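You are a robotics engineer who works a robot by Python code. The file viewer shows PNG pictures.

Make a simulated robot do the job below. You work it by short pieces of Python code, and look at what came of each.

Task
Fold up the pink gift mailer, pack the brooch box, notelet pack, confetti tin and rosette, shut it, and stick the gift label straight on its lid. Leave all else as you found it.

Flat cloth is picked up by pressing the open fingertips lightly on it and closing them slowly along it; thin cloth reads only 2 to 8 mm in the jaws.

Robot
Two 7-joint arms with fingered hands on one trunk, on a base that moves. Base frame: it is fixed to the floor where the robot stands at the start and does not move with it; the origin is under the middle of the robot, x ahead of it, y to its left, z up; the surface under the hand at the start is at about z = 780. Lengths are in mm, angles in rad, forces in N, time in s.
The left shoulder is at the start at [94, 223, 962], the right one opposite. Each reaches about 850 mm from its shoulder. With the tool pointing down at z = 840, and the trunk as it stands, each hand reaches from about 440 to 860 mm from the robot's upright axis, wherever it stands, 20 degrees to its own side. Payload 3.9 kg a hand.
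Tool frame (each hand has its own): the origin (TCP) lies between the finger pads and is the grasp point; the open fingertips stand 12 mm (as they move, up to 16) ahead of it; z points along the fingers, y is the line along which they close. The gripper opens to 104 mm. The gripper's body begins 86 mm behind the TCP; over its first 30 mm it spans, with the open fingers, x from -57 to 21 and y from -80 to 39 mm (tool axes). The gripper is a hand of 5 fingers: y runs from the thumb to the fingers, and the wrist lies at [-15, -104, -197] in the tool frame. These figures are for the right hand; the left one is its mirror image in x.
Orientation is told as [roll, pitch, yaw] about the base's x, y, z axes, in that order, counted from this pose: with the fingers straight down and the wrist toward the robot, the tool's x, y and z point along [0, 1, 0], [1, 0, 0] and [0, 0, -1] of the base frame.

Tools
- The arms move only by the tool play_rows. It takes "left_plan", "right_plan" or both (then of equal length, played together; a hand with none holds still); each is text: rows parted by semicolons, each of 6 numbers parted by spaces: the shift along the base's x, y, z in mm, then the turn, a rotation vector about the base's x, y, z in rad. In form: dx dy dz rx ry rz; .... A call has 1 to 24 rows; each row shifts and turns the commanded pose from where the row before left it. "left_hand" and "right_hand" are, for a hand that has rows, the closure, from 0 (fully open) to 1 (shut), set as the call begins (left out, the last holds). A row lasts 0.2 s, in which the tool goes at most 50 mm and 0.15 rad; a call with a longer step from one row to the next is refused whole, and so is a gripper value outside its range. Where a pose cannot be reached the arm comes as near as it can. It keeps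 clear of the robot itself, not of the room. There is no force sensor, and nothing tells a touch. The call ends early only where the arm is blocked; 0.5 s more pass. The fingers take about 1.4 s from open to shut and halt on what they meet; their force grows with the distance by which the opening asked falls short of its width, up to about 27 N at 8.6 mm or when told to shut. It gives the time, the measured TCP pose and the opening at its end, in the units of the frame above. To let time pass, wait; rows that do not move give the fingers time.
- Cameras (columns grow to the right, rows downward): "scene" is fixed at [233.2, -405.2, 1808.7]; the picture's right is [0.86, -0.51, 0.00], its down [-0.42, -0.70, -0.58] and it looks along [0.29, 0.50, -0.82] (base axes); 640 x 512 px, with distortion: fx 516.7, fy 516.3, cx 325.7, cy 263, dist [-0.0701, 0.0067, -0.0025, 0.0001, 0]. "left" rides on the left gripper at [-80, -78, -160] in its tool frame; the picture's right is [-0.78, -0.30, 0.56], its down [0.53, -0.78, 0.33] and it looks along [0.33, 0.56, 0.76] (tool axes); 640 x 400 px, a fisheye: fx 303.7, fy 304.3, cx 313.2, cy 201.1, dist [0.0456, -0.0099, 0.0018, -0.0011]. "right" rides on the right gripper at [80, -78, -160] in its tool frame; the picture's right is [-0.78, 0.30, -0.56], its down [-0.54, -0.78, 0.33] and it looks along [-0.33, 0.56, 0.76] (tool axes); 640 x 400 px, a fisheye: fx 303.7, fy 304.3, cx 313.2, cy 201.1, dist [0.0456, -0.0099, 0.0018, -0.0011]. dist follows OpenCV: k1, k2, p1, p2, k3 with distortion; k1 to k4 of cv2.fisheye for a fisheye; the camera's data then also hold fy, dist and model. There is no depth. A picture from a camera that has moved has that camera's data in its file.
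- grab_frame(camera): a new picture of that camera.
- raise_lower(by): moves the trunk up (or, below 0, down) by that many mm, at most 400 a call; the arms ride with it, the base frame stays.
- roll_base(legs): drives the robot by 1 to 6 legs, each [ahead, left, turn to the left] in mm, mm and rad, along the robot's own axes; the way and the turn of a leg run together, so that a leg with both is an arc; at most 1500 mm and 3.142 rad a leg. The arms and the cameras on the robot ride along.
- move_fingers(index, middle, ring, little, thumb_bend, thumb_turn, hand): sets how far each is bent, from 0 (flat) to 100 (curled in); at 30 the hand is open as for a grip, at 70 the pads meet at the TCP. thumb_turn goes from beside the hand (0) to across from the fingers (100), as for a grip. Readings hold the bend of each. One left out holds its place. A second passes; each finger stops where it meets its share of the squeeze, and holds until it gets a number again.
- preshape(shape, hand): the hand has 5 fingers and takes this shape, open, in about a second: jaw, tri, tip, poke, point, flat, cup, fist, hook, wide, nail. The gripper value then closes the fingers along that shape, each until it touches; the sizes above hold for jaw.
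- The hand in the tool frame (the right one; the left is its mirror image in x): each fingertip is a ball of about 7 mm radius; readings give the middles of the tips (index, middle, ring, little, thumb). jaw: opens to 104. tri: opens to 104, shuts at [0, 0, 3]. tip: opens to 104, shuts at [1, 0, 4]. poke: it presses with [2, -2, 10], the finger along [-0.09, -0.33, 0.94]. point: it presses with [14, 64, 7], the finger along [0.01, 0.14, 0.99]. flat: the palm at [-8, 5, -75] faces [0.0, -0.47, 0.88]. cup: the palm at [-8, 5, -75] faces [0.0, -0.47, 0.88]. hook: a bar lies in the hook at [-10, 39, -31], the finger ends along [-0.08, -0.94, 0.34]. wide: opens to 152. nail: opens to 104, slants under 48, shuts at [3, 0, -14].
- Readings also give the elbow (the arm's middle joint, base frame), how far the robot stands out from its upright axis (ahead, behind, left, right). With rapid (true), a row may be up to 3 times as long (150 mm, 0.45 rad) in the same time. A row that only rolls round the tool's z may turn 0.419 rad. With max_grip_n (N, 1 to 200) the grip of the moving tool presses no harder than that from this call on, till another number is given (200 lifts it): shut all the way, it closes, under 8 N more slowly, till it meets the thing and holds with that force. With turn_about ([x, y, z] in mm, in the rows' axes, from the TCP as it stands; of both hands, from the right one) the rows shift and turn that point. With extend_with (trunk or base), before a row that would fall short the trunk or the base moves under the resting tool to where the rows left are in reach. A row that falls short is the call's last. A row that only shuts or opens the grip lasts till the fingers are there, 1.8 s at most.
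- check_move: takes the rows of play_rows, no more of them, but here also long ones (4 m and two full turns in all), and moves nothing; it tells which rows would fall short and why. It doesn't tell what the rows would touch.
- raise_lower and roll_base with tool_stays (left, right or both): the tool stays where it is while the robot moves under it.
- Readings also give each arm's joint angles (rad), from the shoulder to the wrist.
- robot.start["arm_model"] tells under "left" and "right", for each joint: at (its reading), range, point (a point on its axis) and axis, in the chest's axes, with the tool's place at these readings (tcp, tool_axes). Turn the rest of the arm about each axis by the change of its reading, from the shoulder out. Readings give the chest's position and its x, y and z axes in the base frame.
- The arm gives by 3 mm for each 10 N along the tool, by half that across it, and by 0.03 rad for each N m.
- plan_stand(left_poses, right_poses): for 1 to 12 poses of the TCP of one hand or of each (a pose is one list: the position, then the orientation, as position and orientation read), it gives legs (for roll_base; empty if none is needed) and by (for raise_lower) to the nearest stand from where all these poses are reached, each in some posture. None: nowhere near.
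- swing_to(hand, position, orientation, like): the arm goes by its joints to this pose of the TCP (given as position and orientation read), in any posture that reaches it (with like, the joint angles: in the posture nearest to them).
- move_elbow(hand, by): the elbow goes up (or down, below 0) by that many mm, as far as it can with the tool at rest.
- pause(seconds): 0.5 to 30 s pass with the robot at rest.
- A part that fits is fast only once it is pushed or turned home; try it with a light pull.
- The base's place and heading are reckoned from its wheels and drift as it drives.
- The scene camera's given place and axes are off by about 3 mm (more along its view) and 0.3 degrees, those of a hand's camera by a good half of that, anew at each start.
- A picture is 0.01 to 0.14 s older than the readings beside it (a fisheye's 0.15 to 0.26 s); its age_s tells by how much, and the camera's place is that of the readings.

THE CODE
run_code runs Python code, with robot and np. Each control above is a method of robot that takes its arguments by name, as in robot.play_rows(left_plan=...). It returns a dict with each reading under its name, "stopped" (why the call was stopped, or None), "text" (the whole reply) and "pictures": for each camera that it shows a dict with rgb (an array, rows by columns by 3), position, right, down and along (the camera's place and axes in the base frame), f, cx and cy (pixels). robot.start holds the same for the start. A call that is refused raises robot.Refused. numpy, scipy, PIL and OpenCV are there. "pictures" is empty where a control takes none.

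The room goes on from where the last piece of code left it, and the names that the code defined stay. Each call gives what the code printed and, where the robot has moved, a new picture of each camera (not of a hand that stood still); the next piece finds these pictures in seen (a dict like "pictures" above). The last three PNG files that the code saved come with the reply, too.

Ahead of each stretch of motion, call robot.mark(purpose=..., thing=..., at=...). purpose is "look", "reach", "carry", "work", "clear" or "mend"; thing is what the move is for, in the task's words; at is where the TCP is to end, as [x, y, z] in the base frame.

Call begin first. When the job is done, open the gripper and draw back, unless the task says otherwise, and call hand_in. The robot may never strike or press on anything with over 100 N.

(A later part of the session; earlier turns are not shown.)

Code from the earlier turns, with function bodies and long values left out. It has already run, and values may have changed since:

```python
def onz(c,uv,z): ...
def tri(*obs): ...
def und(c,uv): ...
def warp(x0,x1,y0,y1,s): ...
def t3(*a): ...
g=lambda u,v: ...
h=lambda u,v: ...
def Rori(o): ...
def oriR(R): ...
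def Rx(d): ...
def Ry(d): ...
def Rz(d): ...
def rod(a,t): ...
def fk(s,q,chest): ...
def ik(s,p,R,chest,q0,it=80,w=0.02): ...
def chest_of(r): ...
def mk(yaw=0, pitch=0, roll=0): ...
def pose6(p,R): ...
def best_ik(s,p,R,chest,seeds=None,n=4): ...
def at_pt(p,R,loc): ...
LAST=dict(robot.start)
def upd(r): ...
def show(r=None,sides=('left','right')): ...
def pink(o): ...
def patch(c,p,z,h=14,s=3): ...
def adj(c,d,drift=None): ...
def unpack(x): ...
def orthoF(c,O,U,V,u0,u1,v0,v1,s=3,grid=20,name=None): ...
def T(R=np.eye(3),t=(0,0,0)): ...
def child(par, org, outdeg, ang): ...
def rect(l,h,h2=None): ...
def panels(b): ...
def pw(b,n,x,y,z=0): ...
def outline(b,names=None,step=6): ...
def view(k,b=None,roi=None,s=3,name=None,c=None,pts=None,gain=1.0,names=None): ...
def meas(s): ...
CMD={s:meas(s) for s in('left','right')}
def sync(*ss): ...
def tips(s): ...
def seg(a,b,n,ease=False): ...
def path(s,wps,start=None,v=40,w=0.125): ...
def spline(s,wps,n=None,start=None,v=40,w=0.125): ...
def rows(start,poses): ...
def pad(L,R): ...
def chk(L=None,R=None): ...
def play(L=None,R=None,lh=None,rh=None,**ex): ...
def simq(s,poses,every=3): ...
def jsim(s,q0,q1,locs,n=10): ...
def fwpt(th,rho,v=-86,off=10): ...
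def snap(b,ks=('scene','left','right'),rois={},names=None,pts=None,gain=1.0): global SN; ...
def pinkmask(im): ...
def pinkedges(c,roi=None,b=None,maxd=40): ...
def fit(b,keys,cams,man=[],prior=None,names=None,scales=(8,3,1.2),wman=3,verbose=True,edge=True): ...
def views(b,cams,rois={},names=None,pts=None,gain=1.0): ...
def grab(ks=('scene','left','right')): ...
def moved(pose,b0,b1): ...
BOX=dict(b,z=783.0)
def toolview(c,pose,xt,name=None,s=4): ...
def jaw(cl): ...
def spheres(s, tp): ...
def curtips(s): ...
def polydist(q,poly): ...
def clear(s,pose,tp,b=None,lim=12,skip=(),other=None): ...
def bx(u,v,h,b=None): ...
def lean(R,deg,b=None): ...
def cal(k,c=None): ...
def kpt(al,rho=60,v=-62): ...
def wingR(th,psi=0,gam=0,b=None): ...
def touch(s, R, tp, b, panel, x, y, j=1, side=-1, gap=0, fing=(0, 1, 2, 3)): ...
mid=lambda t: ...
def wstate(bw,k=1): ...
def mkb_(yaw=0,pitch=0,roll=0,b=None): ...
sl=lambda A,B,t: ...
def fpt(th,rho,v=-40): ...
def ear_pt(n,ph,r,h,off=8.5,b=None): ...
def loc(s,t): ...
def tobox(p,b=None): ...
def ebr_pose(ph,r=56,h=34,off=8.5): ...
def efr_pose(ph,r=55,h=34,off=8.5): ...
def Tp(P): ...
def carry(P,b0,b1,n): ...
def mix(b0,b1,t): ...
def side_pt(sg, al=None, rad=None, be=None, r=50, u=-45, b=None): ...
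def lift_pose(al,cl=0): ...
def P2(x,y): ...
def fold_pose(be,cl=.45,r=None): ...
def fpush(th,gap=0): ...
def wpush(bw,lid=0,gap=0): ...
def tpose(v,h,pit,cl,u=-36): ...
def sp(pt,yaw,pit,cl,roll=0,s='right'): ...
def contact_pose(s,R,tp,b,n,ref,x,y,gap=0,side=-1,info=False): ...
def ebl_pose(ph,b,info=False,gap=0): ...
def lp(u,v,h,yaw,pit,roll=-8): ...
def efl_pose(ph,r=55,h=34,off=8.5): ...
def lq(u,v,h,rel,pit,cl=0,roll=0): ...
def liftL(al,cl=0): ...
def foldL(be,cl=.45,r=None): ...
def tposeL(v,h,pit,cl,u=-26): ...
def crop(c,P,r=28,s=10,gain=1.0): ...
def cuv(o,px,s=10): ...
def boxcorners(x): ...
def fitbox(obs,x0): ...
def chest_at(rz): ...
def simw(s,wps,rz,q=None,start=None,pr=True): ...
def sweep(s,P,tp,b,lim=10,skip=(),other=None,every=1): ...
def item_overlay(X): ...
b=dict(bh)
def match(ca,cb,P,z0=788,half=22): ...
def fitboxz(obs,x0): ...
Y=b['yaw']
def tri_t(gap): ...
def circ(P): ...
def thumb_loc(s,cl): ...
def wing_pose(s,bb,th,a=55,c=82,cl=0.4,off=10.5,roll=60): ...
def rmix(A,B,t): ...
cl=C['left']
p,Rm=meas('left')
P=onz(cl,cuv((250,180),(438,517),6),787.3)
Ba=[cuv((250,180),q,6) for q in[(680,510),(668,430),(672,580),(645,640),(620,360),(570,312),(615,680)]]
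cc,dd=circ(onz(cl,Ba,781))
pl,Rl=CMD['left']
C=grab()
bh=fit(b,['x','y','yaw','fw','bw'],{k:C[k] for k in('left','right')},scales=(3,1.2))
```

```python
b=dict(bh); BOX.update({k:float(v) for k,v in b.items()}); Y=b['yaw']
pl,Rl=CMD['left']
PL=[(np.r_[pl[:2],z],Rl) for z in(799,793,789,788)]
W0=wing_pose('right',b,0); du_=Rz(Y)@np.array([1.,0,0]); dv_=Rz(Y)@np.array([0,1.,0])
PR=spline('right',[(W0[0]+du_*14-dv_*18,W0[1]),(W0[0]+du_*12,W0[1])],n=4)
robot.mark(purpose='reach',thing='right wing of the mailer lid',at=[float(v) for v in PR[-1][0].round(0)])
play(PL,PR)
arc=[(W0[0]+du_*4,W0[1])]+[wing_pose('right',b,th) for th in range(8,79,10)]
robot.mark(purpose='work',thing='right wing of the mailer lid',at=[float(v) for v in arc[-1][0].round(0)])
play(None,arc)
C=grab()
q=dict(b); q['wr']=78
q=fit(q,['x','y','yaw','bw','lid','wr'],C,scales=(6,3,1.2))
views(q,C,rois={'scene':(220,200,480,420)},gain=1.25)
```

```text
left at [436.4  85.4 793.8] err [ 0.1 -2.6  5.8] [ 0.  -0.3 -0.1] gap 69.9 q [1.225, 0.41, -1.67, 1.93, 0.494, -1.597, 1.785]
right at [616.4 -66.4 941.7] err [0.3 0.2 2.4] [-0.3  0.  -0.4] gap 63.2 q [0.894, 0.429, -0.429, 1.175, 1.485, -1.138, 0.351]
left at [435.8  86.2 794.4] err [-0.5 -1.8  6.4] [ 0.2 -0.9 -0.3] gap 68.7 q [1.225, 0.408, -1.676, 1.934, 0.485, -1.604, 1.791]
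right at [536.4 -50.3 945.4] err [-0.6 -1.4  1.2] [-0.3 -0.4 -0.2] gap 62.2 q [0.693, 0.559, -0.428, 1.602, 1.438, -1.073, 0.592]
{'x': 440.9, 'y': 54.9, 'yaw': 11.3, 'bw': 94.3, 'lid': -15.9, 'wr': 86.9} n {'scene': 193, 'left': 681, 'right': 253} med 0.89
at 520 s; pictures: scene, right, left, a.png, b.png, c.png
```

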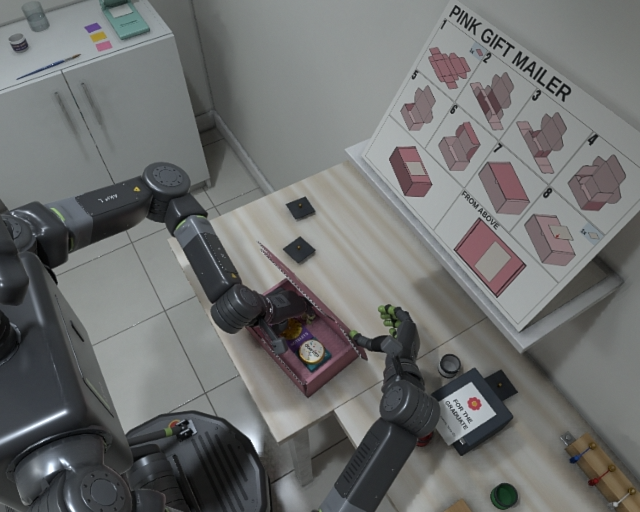

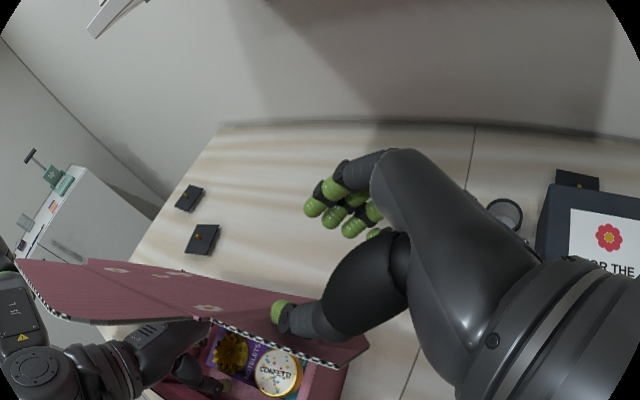

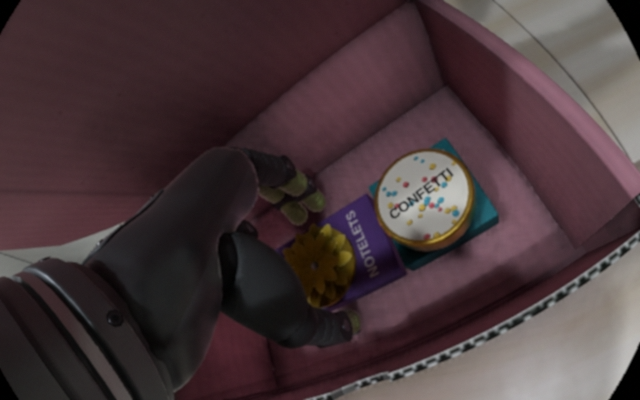

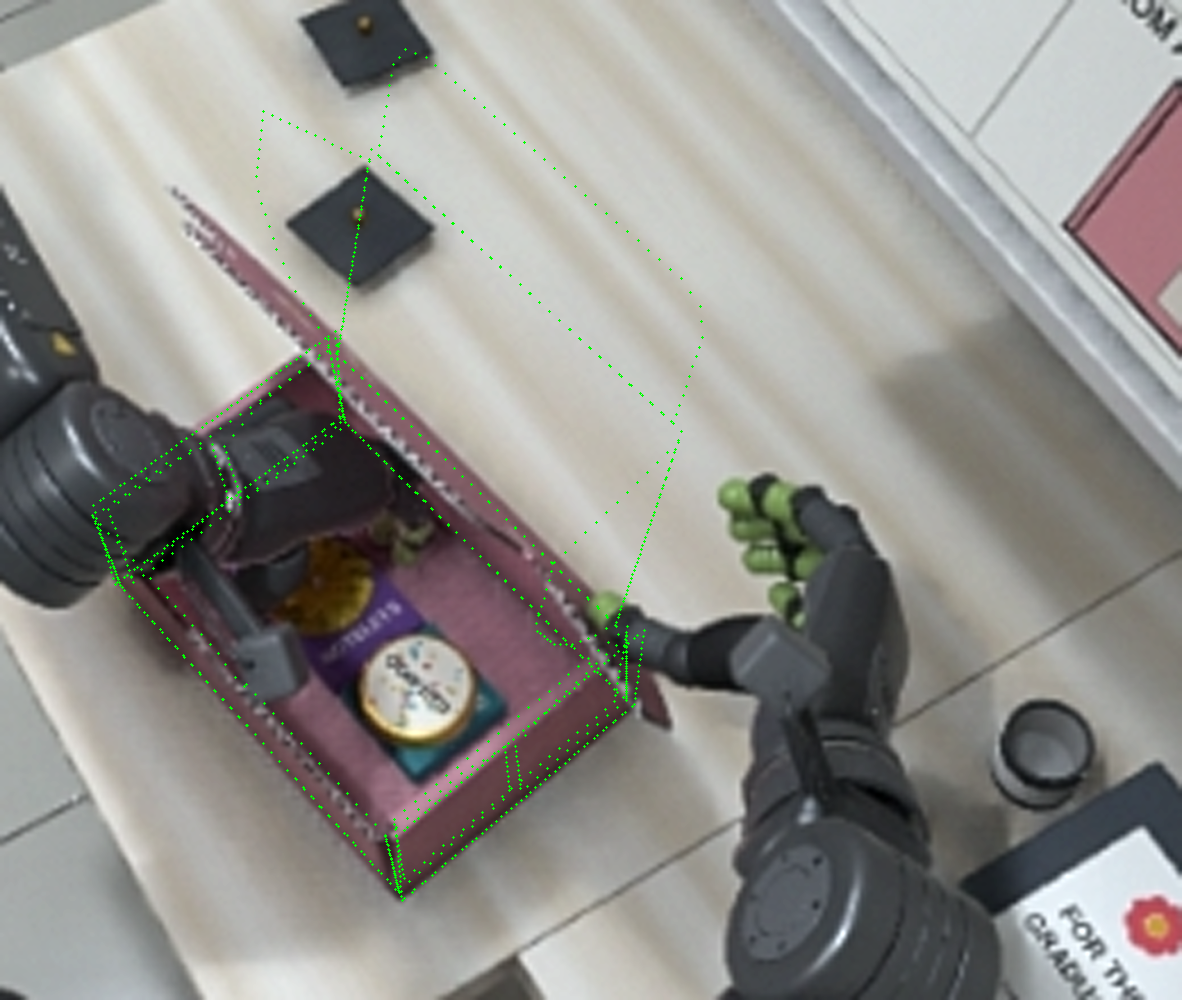

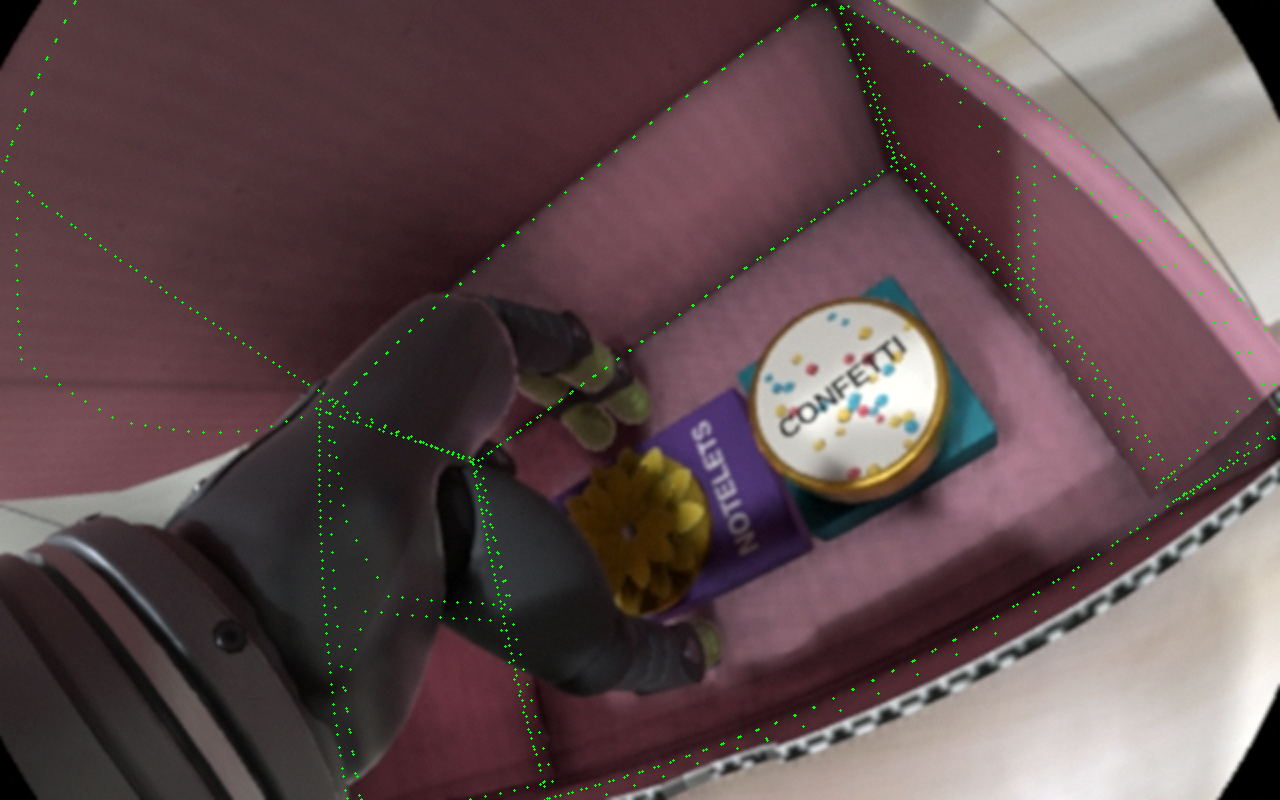

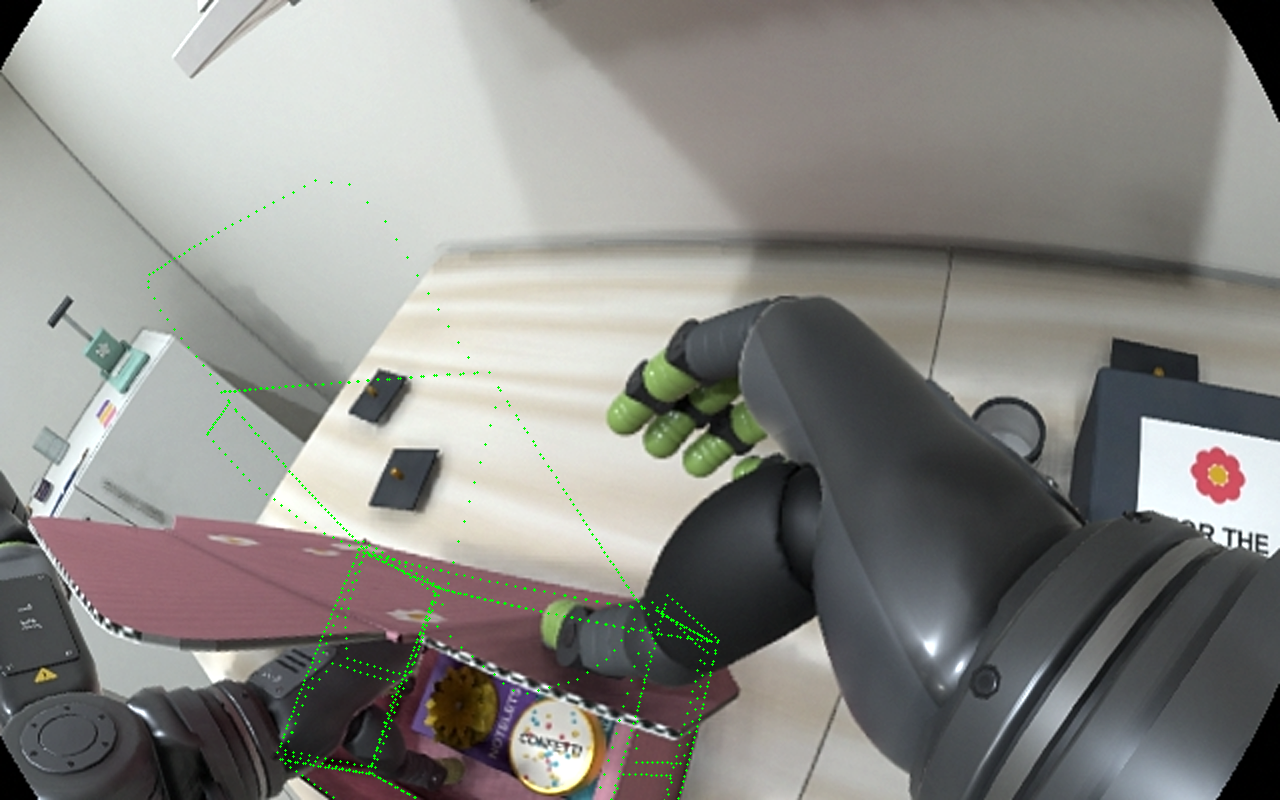

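```python
q=dict(b); q.update(bw=93,lid=24,wr=8)
q=fit(q,['x','y','yaw','bw','lid','wr','wl','tuck'],C,scales=(8,3,1.2))
views(q,C,rois={'scene':(220,200,480,420)},gain=1.25)
print(clear('left',meas('left'),curtips('left'),q,lim=12,skip=('base','table')))
print(clear('right',meas('right'),curtips('right'),q,lim=12))
M=panels(q)['wr'][0]; print((tips('right')[4]-M[:3,3])@M[:3,:3])
```

```text
{'x': 440.4, 'y': 54.6, 'yaw': 10.5, 'bw': 91.1, 'lid': 22.0, 'wr': 11.3, 'wl': 1.6, 'tuck': -0.5} n {'scene': 231, 'left': 812, 'right': 487} med 0.62
bw:m 3,i 10
lid:tT 12; wr:tT -3,t -3
[20.169 92.627 -7.656]
at 520 s; pictures: a.png, b.png, c.png
```

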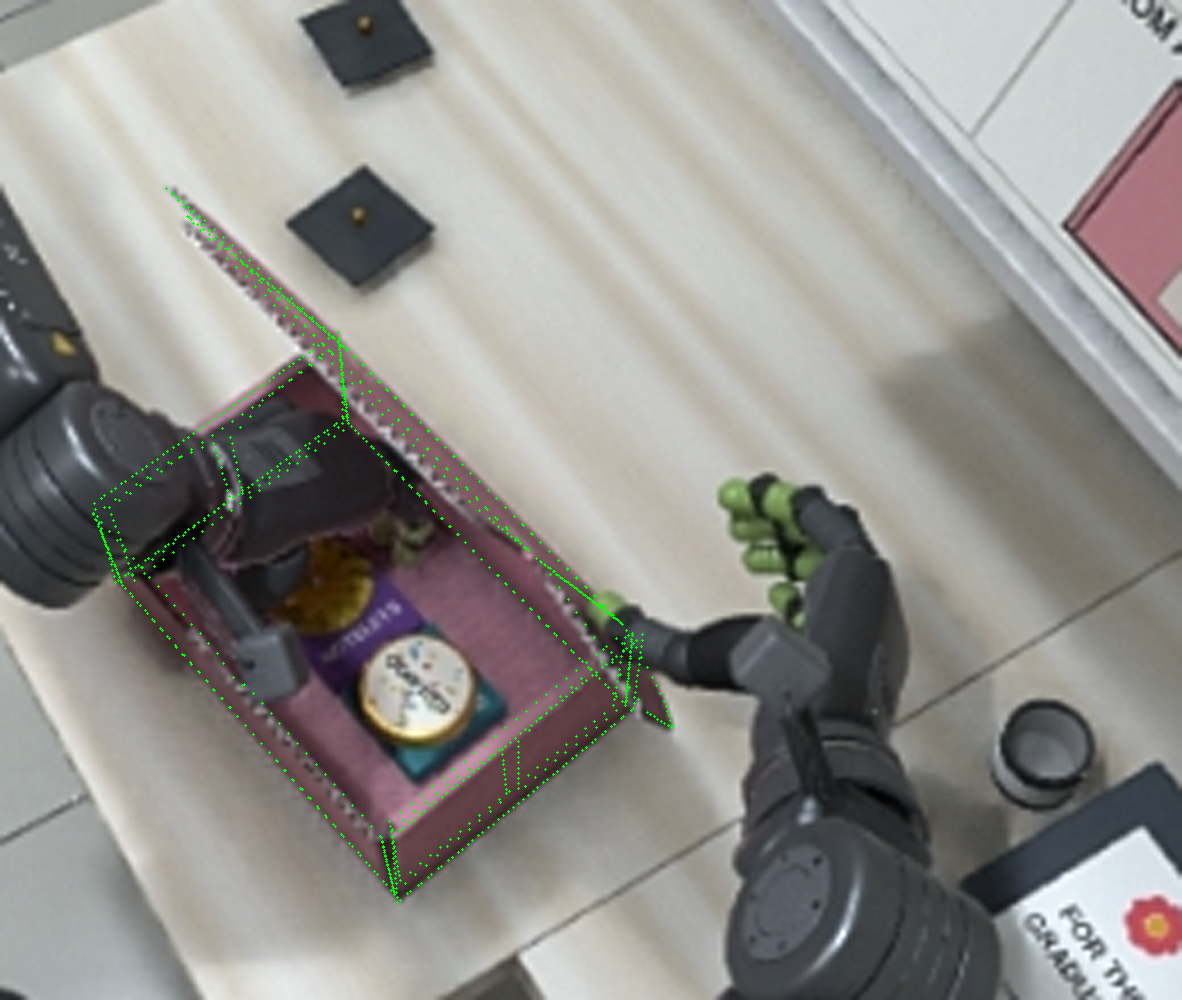

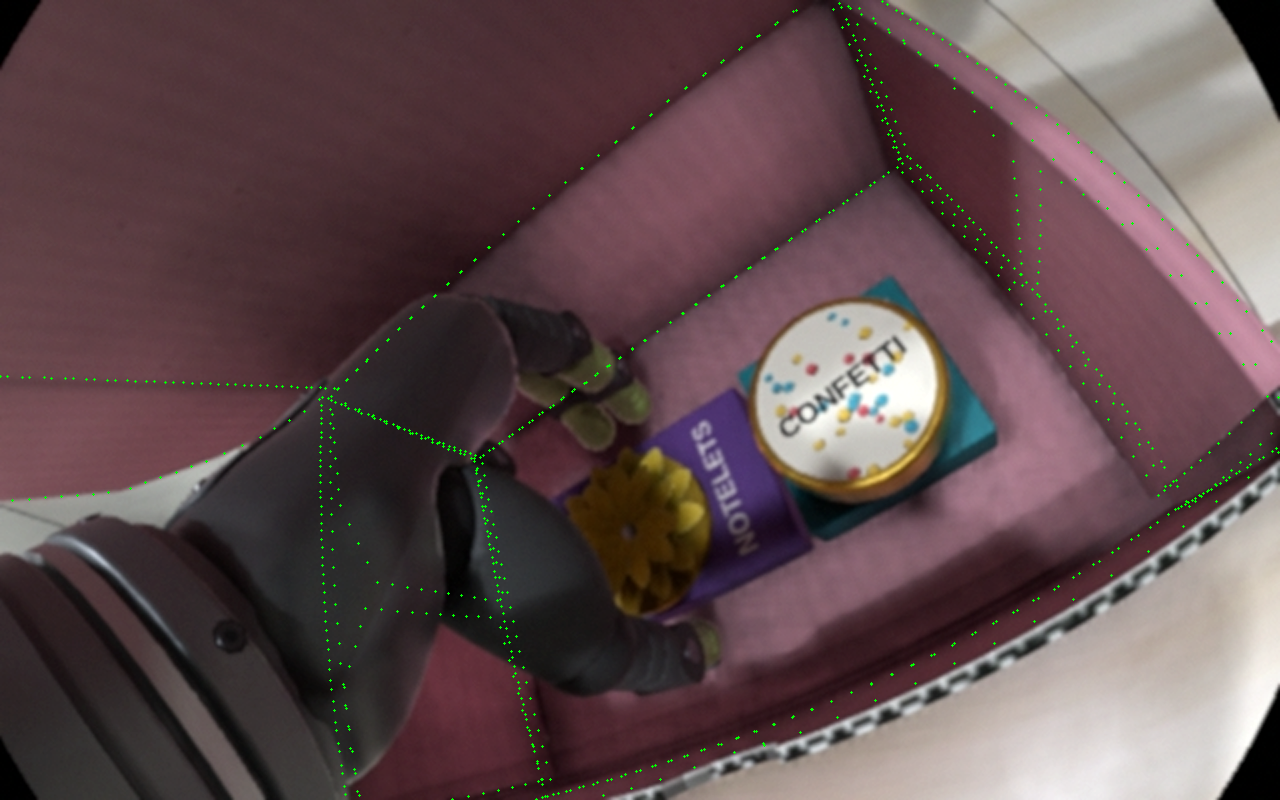

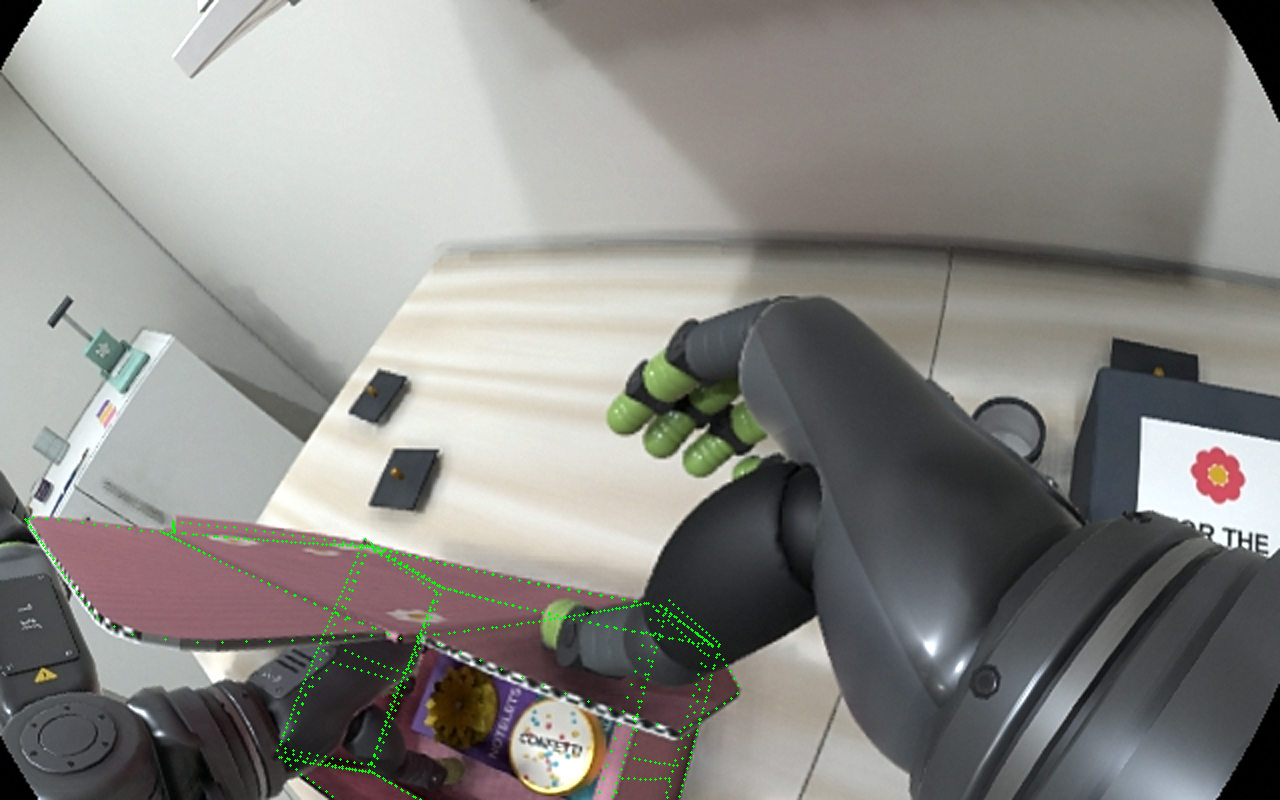

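```python
b=dict(q); Y=b['yaw']
def st(bb,**k): r=dict(bb); r.update(k); return r
plan=[(12,19),(16,15),(24,14),(33,14),(42,14),(51,14),(60,13)]
PR=[]
for i,(th,ld) in enumerate(plan):
    qq=st(b,lid=ld,wr=th); p=wing_pose('right',qq,th,a=(40 if i==0 else 54),c=(75 if i==0 else 62),off=12 if th<30 else 10)
    PR.append(p); print(th,tobox(p[0],b).round(0),clear('right',p,jaw(.4),qq,lim=14))
PR=path('right',PR,v=25,w=0.1)
robot.mark(purpose='work',thing='right wing of the mailer lid',at=[float(v) for v in PR[-1][0].round(0)])
play(None,PR)
C=grab()
q=fit(st(b,lid=14,wr=55),['x','y','yaw','bw','lid','wr'],C,scales=(8,3,1.2))
views(q,C,rois={'scene':(220,200,480,420)},gain=1.25)
M=panels(q)['wr'][0]; print((tips('right')[4]-M[:3,3])@M[:3,:3])
```

```text
12 [  84. -141.  164.] wr:t -3,tT 1
16 [  87. -155.  149.] wr:t -1,tT 1
24 [  81. -154.  146.] wr:t 0,tT 1
33 [  71. -150.  144.] wr:tT -1,t 0
42 [  64. -146.  142.] wr:tT -1,t 1
51 [  57. -141.  140.] wr:tT -1,t 3
60 [  52. -135.  139.] wr:tT -1,t 4
left at [435.9  85.9 794.1] err [-0.4 -2.1  6.1] [-0.2 -0.4 -0.5] gap 65.4 q [1.225, 0.414, -1.67, 1.934, 0.492, -1.593, 1.785]
right at [515.5 -73.3 923.9] err [-0.8 -4.6  2.8] [-0.1 -0.2 -0.6] gap 60.8 q [0.426, 0.567, -0.274, 1.712, 1.539, -0.852, 0.192]
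{'x': 435.0, 'y': 56.5, 'yaw': 8.3, 'bw': 90.4, 'lid': 16.8, 'wr': 51.2} n {'scene': 245, 'left': 639, 'right': 500} med 0.76
[ 47.87   62.988 -14.804]
at 523 s; pictures: scene, right, left, a.png, b.png, c.png
```

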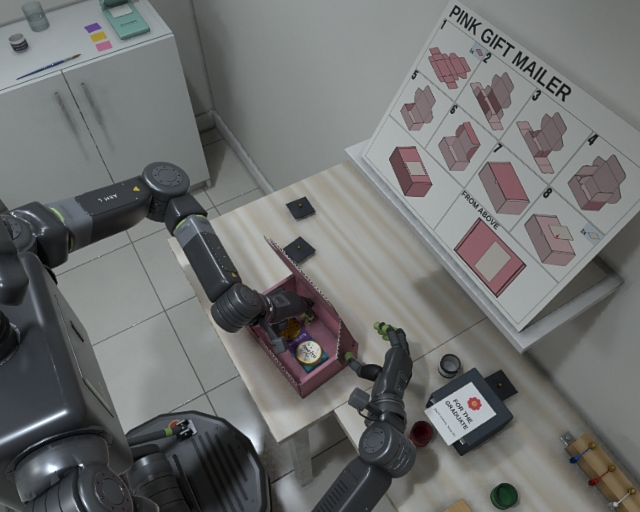

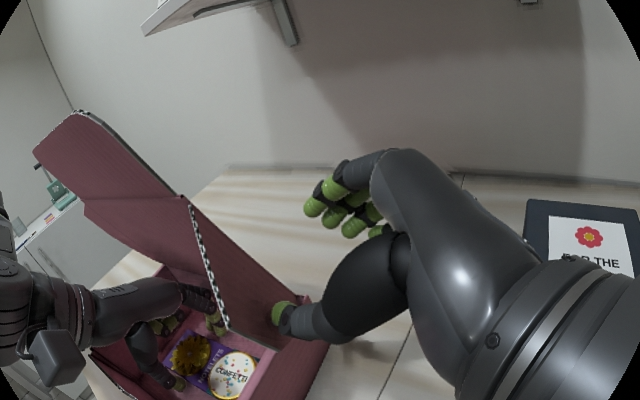

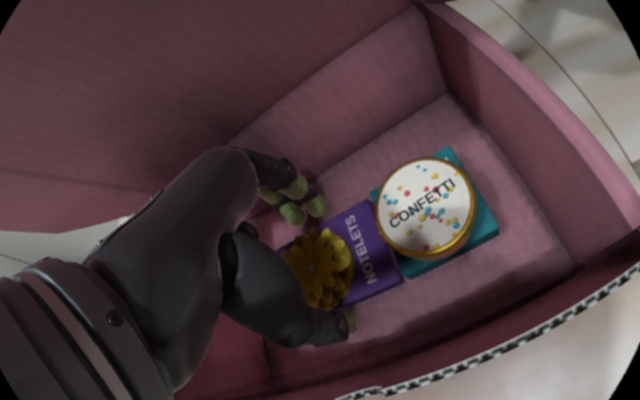

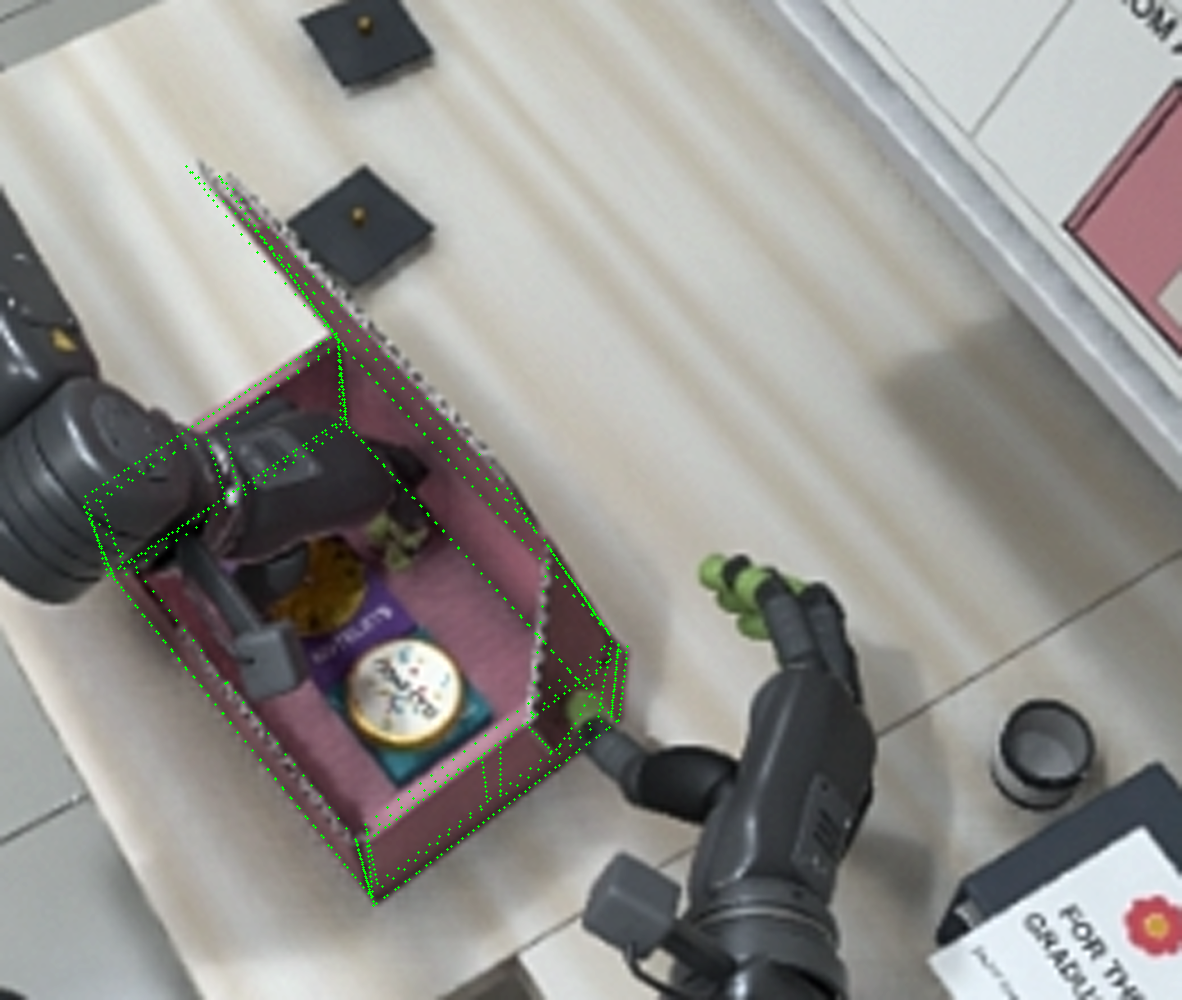

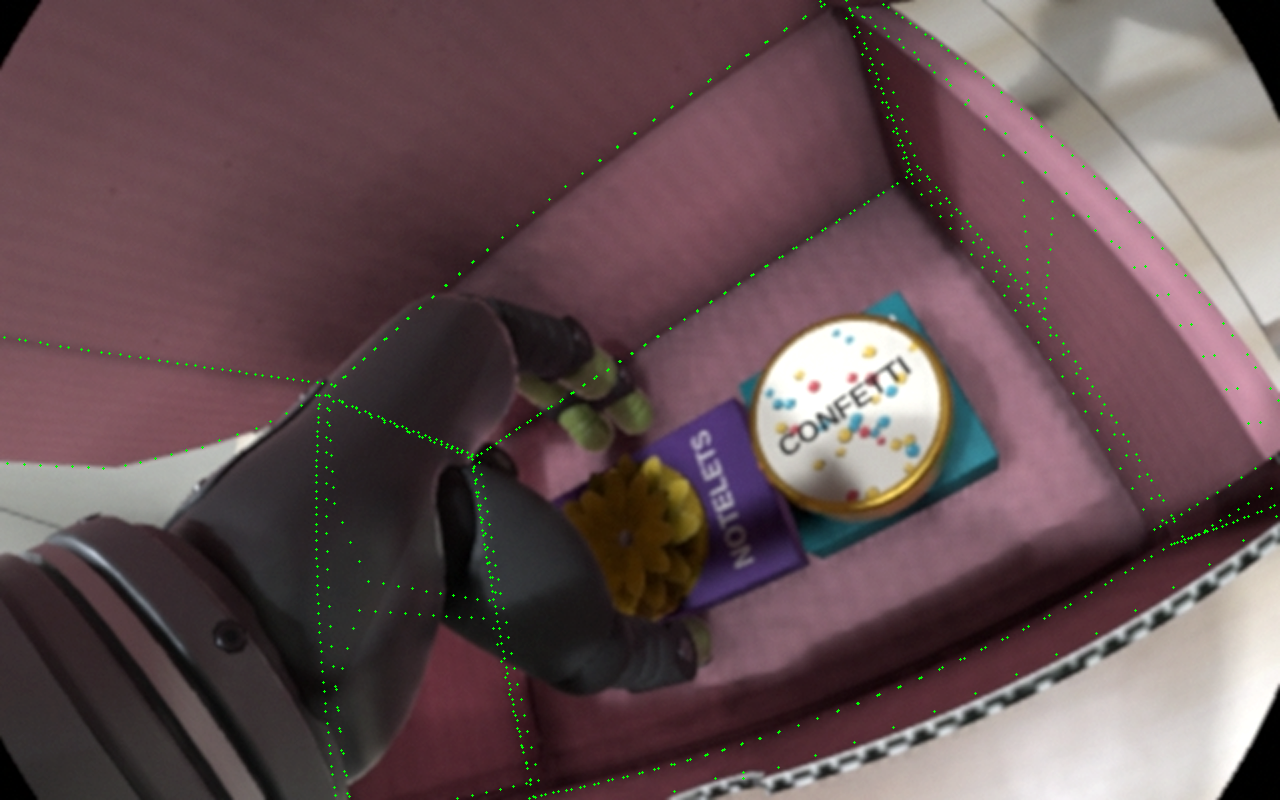

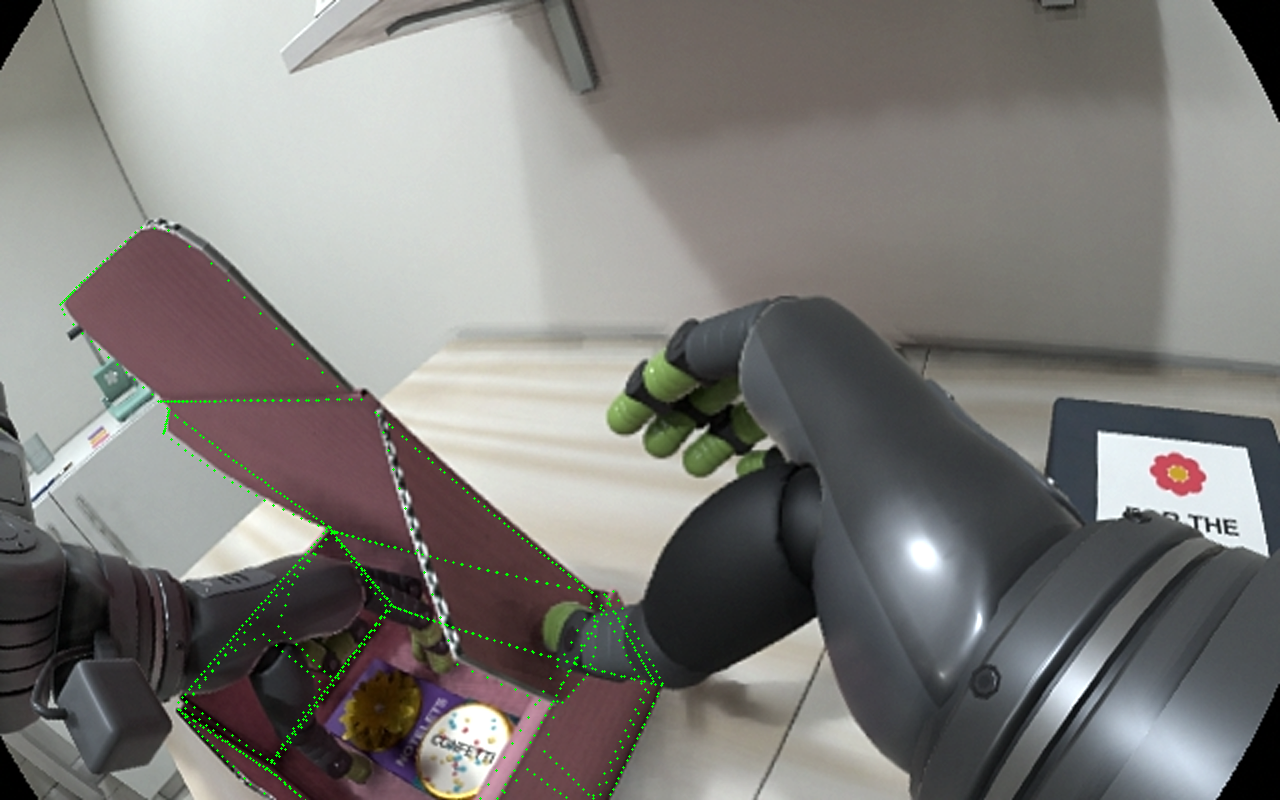

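```python
b=dict(q); Y=b['yaw']
plan=[(60,15,51,12.5),(69,14,53,11),(78,13,54,10),(87,12,54,9.5),(96,10,54,9),(105,8,54,9)]
PR=[]
for th,ld,a,off in plan:
    qq=st(b,lid=ld,wr=th); p=wing_pose('right',qq,th,a=a,c=65,off=off)
    PR.append(p); print(th,tobox(p[0],b).round(0),clear('right',p,jaw(.4),qq,lim=14))
print(tobox(CMD['right'][0],b).round(0))
PR=path('right',PR,v=25,w=0.1)
pl,Rl=CMD['left']
robot.mark(purpose='work',thing='right wing of the mailer lid',at=[float(v) for v in PR[-1][0].round(0)])
play([(pl+[0,0,-1.5],Rl)]*len(PR),PR)
C=grab()
q=fit(st(b,lid=10,wr=98),['x','y','yaw','bw','lid','wr'],C,scales=(8,3,1.2))
views(q,C,rois={'scene':(220,200,480,420)},gain=1.25)
M=panels(q)['wr'][0]; print((tips('right')[4]-M[:3,3])@M[:3,:3])
```

```text
60 [  55. -136.  142.] wr:tT 1,t 7
69 [  48. -129.  141.] wr:tT 0,t 6
78 [  44. -120.  140.] wr:tT -1,t 6
87 [  43. -112.  140.] wr:tT -2,t 6
96 [  44. -103.  140.] lid:iT 13; wr:tT -2,t 7
105 [ 46. -94. 141.] lid:iT 13,mT 13; wr:tT -2,t 7
[  62. -136.  139.]
left at [435.5  85.  793.5] err [-0.8 -3.   7. ] [-0.4 -0.6 -0.6] gap 65.4 q [1.223, 0.412, -1.672, 1.932, 0.489, -1.592, 1.785]
right at [490.9 -30.7 927.3] err [-3.5 -0.8  3.5] [-0.1 -0.3 -0.1] gap 64.1 q [0.417, 0.553, -0.351, 1.857, 1.299, -0.843, 0.52]
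{'x': 434.5, 'y': 57.1, 'yaw': 6.7, 'bw': 90.2, 'lid': 9.8, 'wr': 105.8} n {'scene': 269, 'left': 593, 'right': 496} med 0.59
[ 53.826  69.838 -10.082]
at 524 s; pictures: scene, right, a.png, b.png, c.png
```

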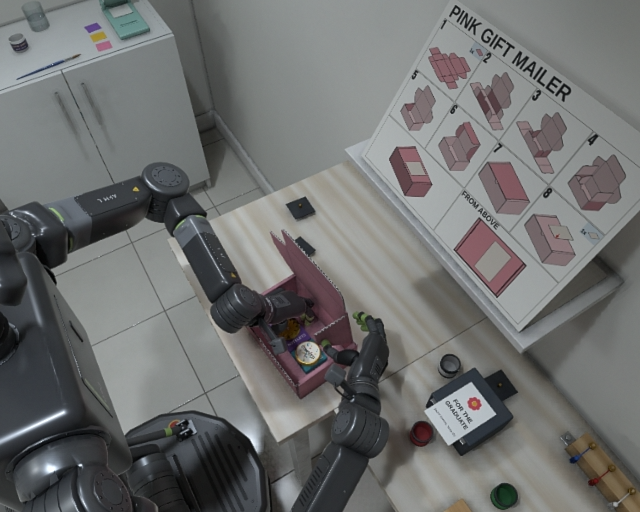

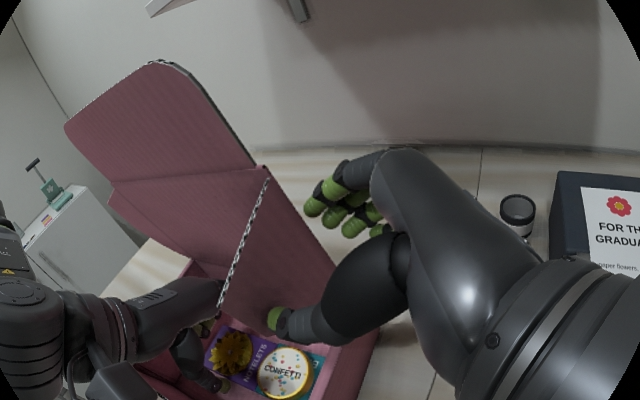

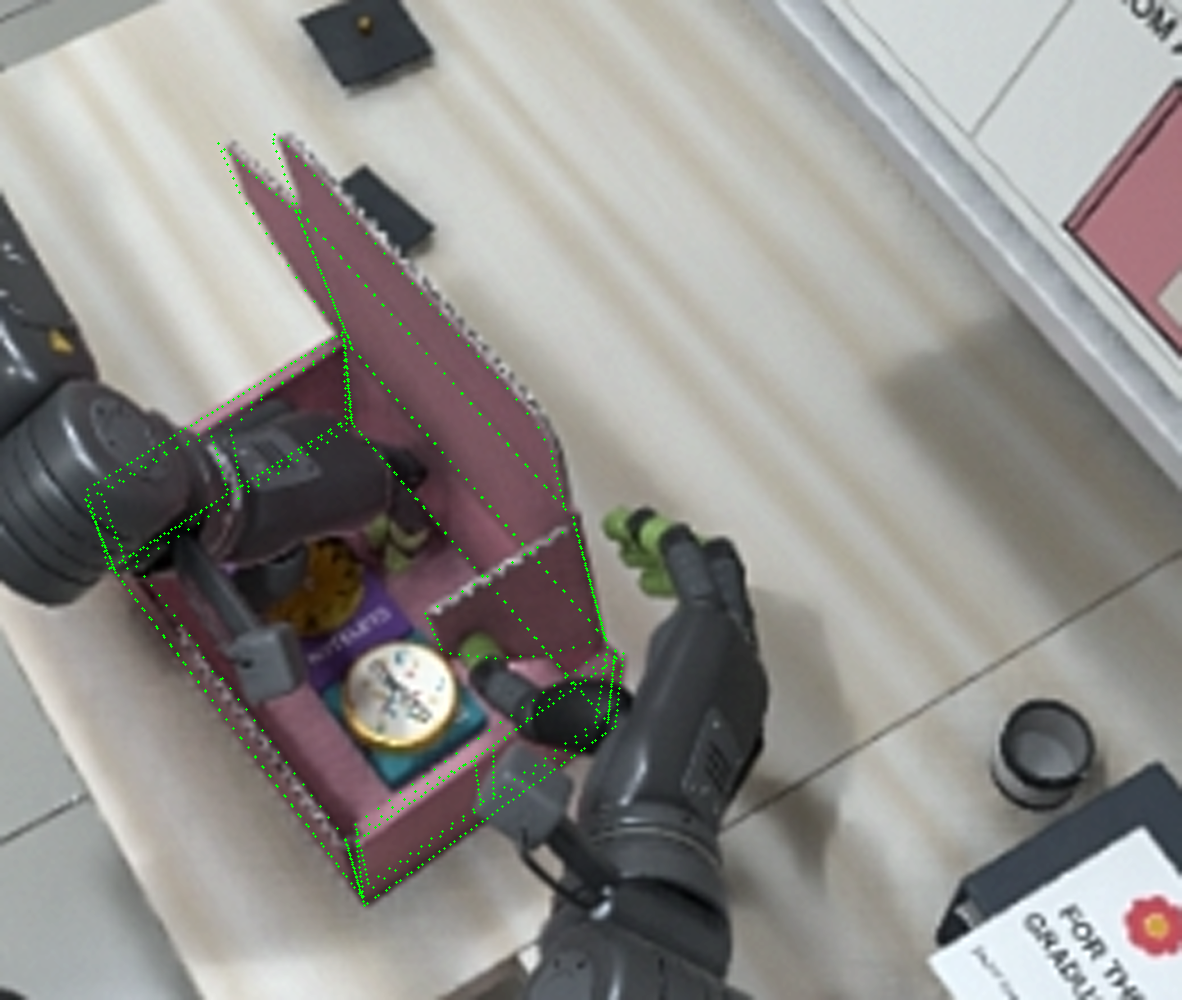

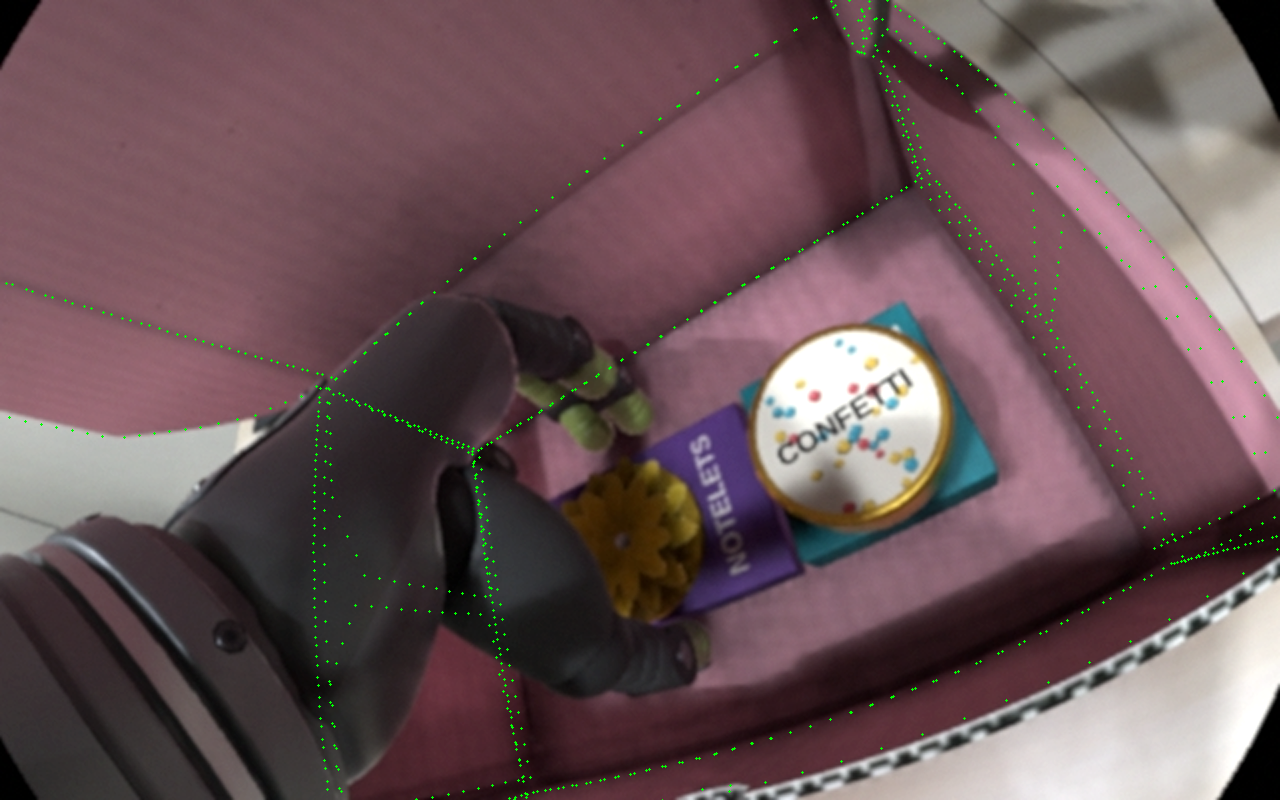

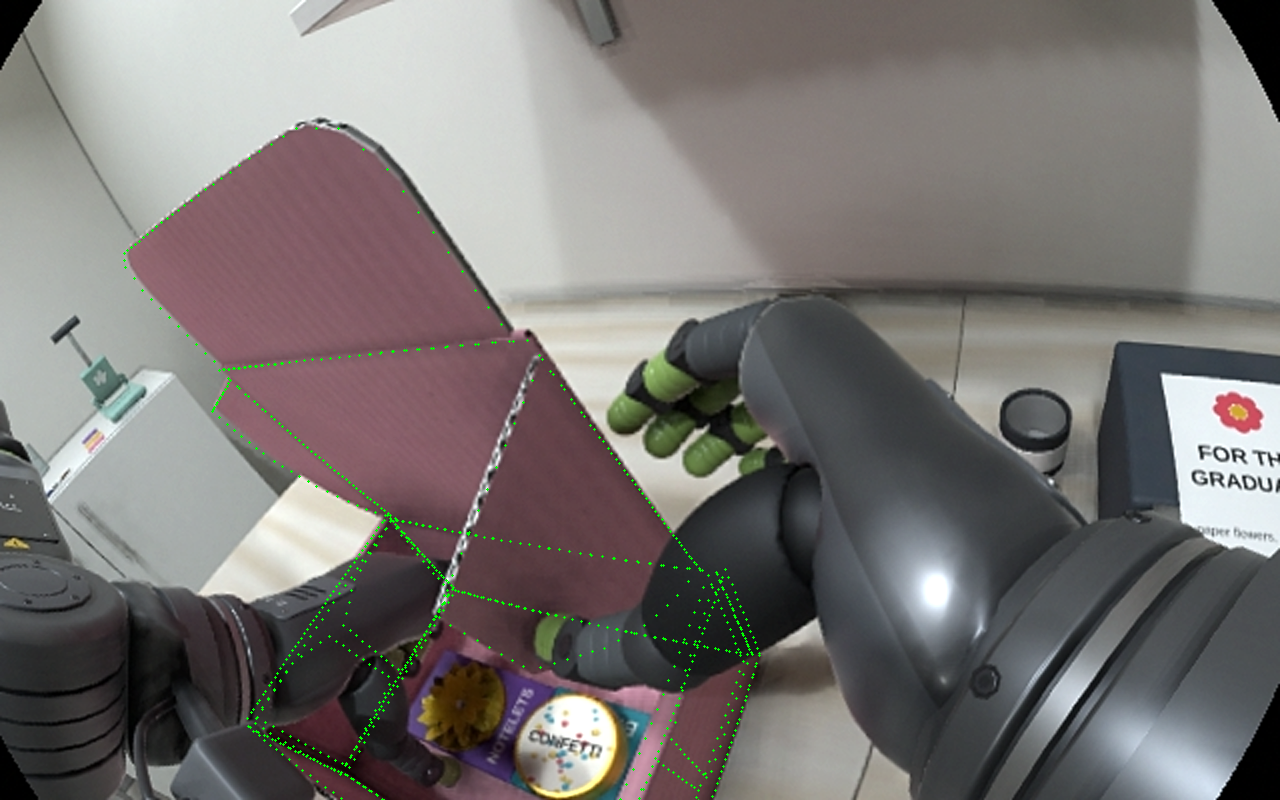

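```python
b=dict(q); Y=b['yaw']
def lid_pinch(s,bb,c=75,vv=49,off=5,roll=60):
    sg=1 if s=='right' else -1
    M=panels(bb)['lid'][0]; P=(M@np.array([c,-sg*vv*(1 if M[:3,1]@(Rz(bb['yaw'])@[0,1,0])>0 else -1),off,1.]))[:3]
    R=Rz(bb['yaw'])@Ry(90-bb['bw']-bb['lid'])@Rz(-bb['yaw'])@mk(bb['yaw'],0,roll*sg)
    return P,R
plan=[(115,8,89),(125,6,88),(135,3,87)]
PR=[]
for th,ld,bw in plan:
    qq=st(b,lid=ld,wr=th,bw=bw); p=wing_pose('right',qq,th,a=53,c=72,off=9)
    PR.append(p); print(th,tobox(p[0],b).round(0),clear('right',p,jaw(.4),qq,lim=14))
qq=st(b,lid=0,bw=85,wr=148); p=lid_pinch('right',qq); PR.append(p); print(tobox(p[0],b).round(0),clear('right',p,jaw(.4),qq,lim=14))
print(clear('right',p,jaw(.95),st(qq,wr=177),lim=12,other=(meas('left'),curtips('left'))))
PR=path('right',PR,v=16,w=0.1); print(len(PR))
robot.mark(purpose='work',thing='right wing of the mailer lid',at=[float(v) for v in PR[-1][0].round(0)])
play(None,PR)
C=grab()
q=fit(st(b,lid=0,bw=86,wr=146),['x','y','yaw','bw','lid','wr'],C,scales=(8,3,1.2))
views(q,C,rois={'scene':(220,200,480,420)},gain=1.25)
M=panels(q)['wr'][0]; print((tips('right')[4]-M[:3,3])@M[:3,:3]); M=panels(q)['lid'][0]; print(((tips('right')-M[:3,3])@M[:3,:3]).round(1))
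```

```text
115 [ 51. -85. 149.] wr:tT -2,t 7
125 [ 60. -76. 150.] wr:tT -2,t 7
135 [ 71. -68. 151.] wr:tT -2,t 6
[ 80. -49. 153.] lid:palm 11; wr:tT 0,t 7,palm 11
lid:mT -5,iT -5,rT -4,lT -3; wr:mT 0,rT 0,iT 0,lT 1
5
left at [436.   84.5 794.8] err [-0.3 -3.5  8.3] [-0.5 -0.6 -0.6] gap 66.2 q [1.223, 0.412, -1.672, 1.932, 0.487, -1.59, 1.785]
right at [517.4  17.9 936.2] err [-2.1  0.2  0.8] [-0.1 -0.2  0. ] gap 62.2 q [0.616, 0.433, -0.463, 1.759, 1.126, -1.028, 0.855]
{'x': 434.8, 'y': 56.9, 'yaw': 6.6, 'bw': 87.7, 'lid': 3.4, 'wr': 155.1} n {'scene': 264, 'left': 578, 'right': 481} med 0.6
[61.266 78.711 -9.754]
[[ 74.6 -40.9 -43. ]
 [ 60.3 -51.1 -41.1]
 [ 47.6 -61.7 -40.7]
 [ 40.2 -80.5 -42.1]
 [ 78.7 -45.8  34.6]]
at 527 s; pictures: scene, right, a.png, b.png, c.png
```

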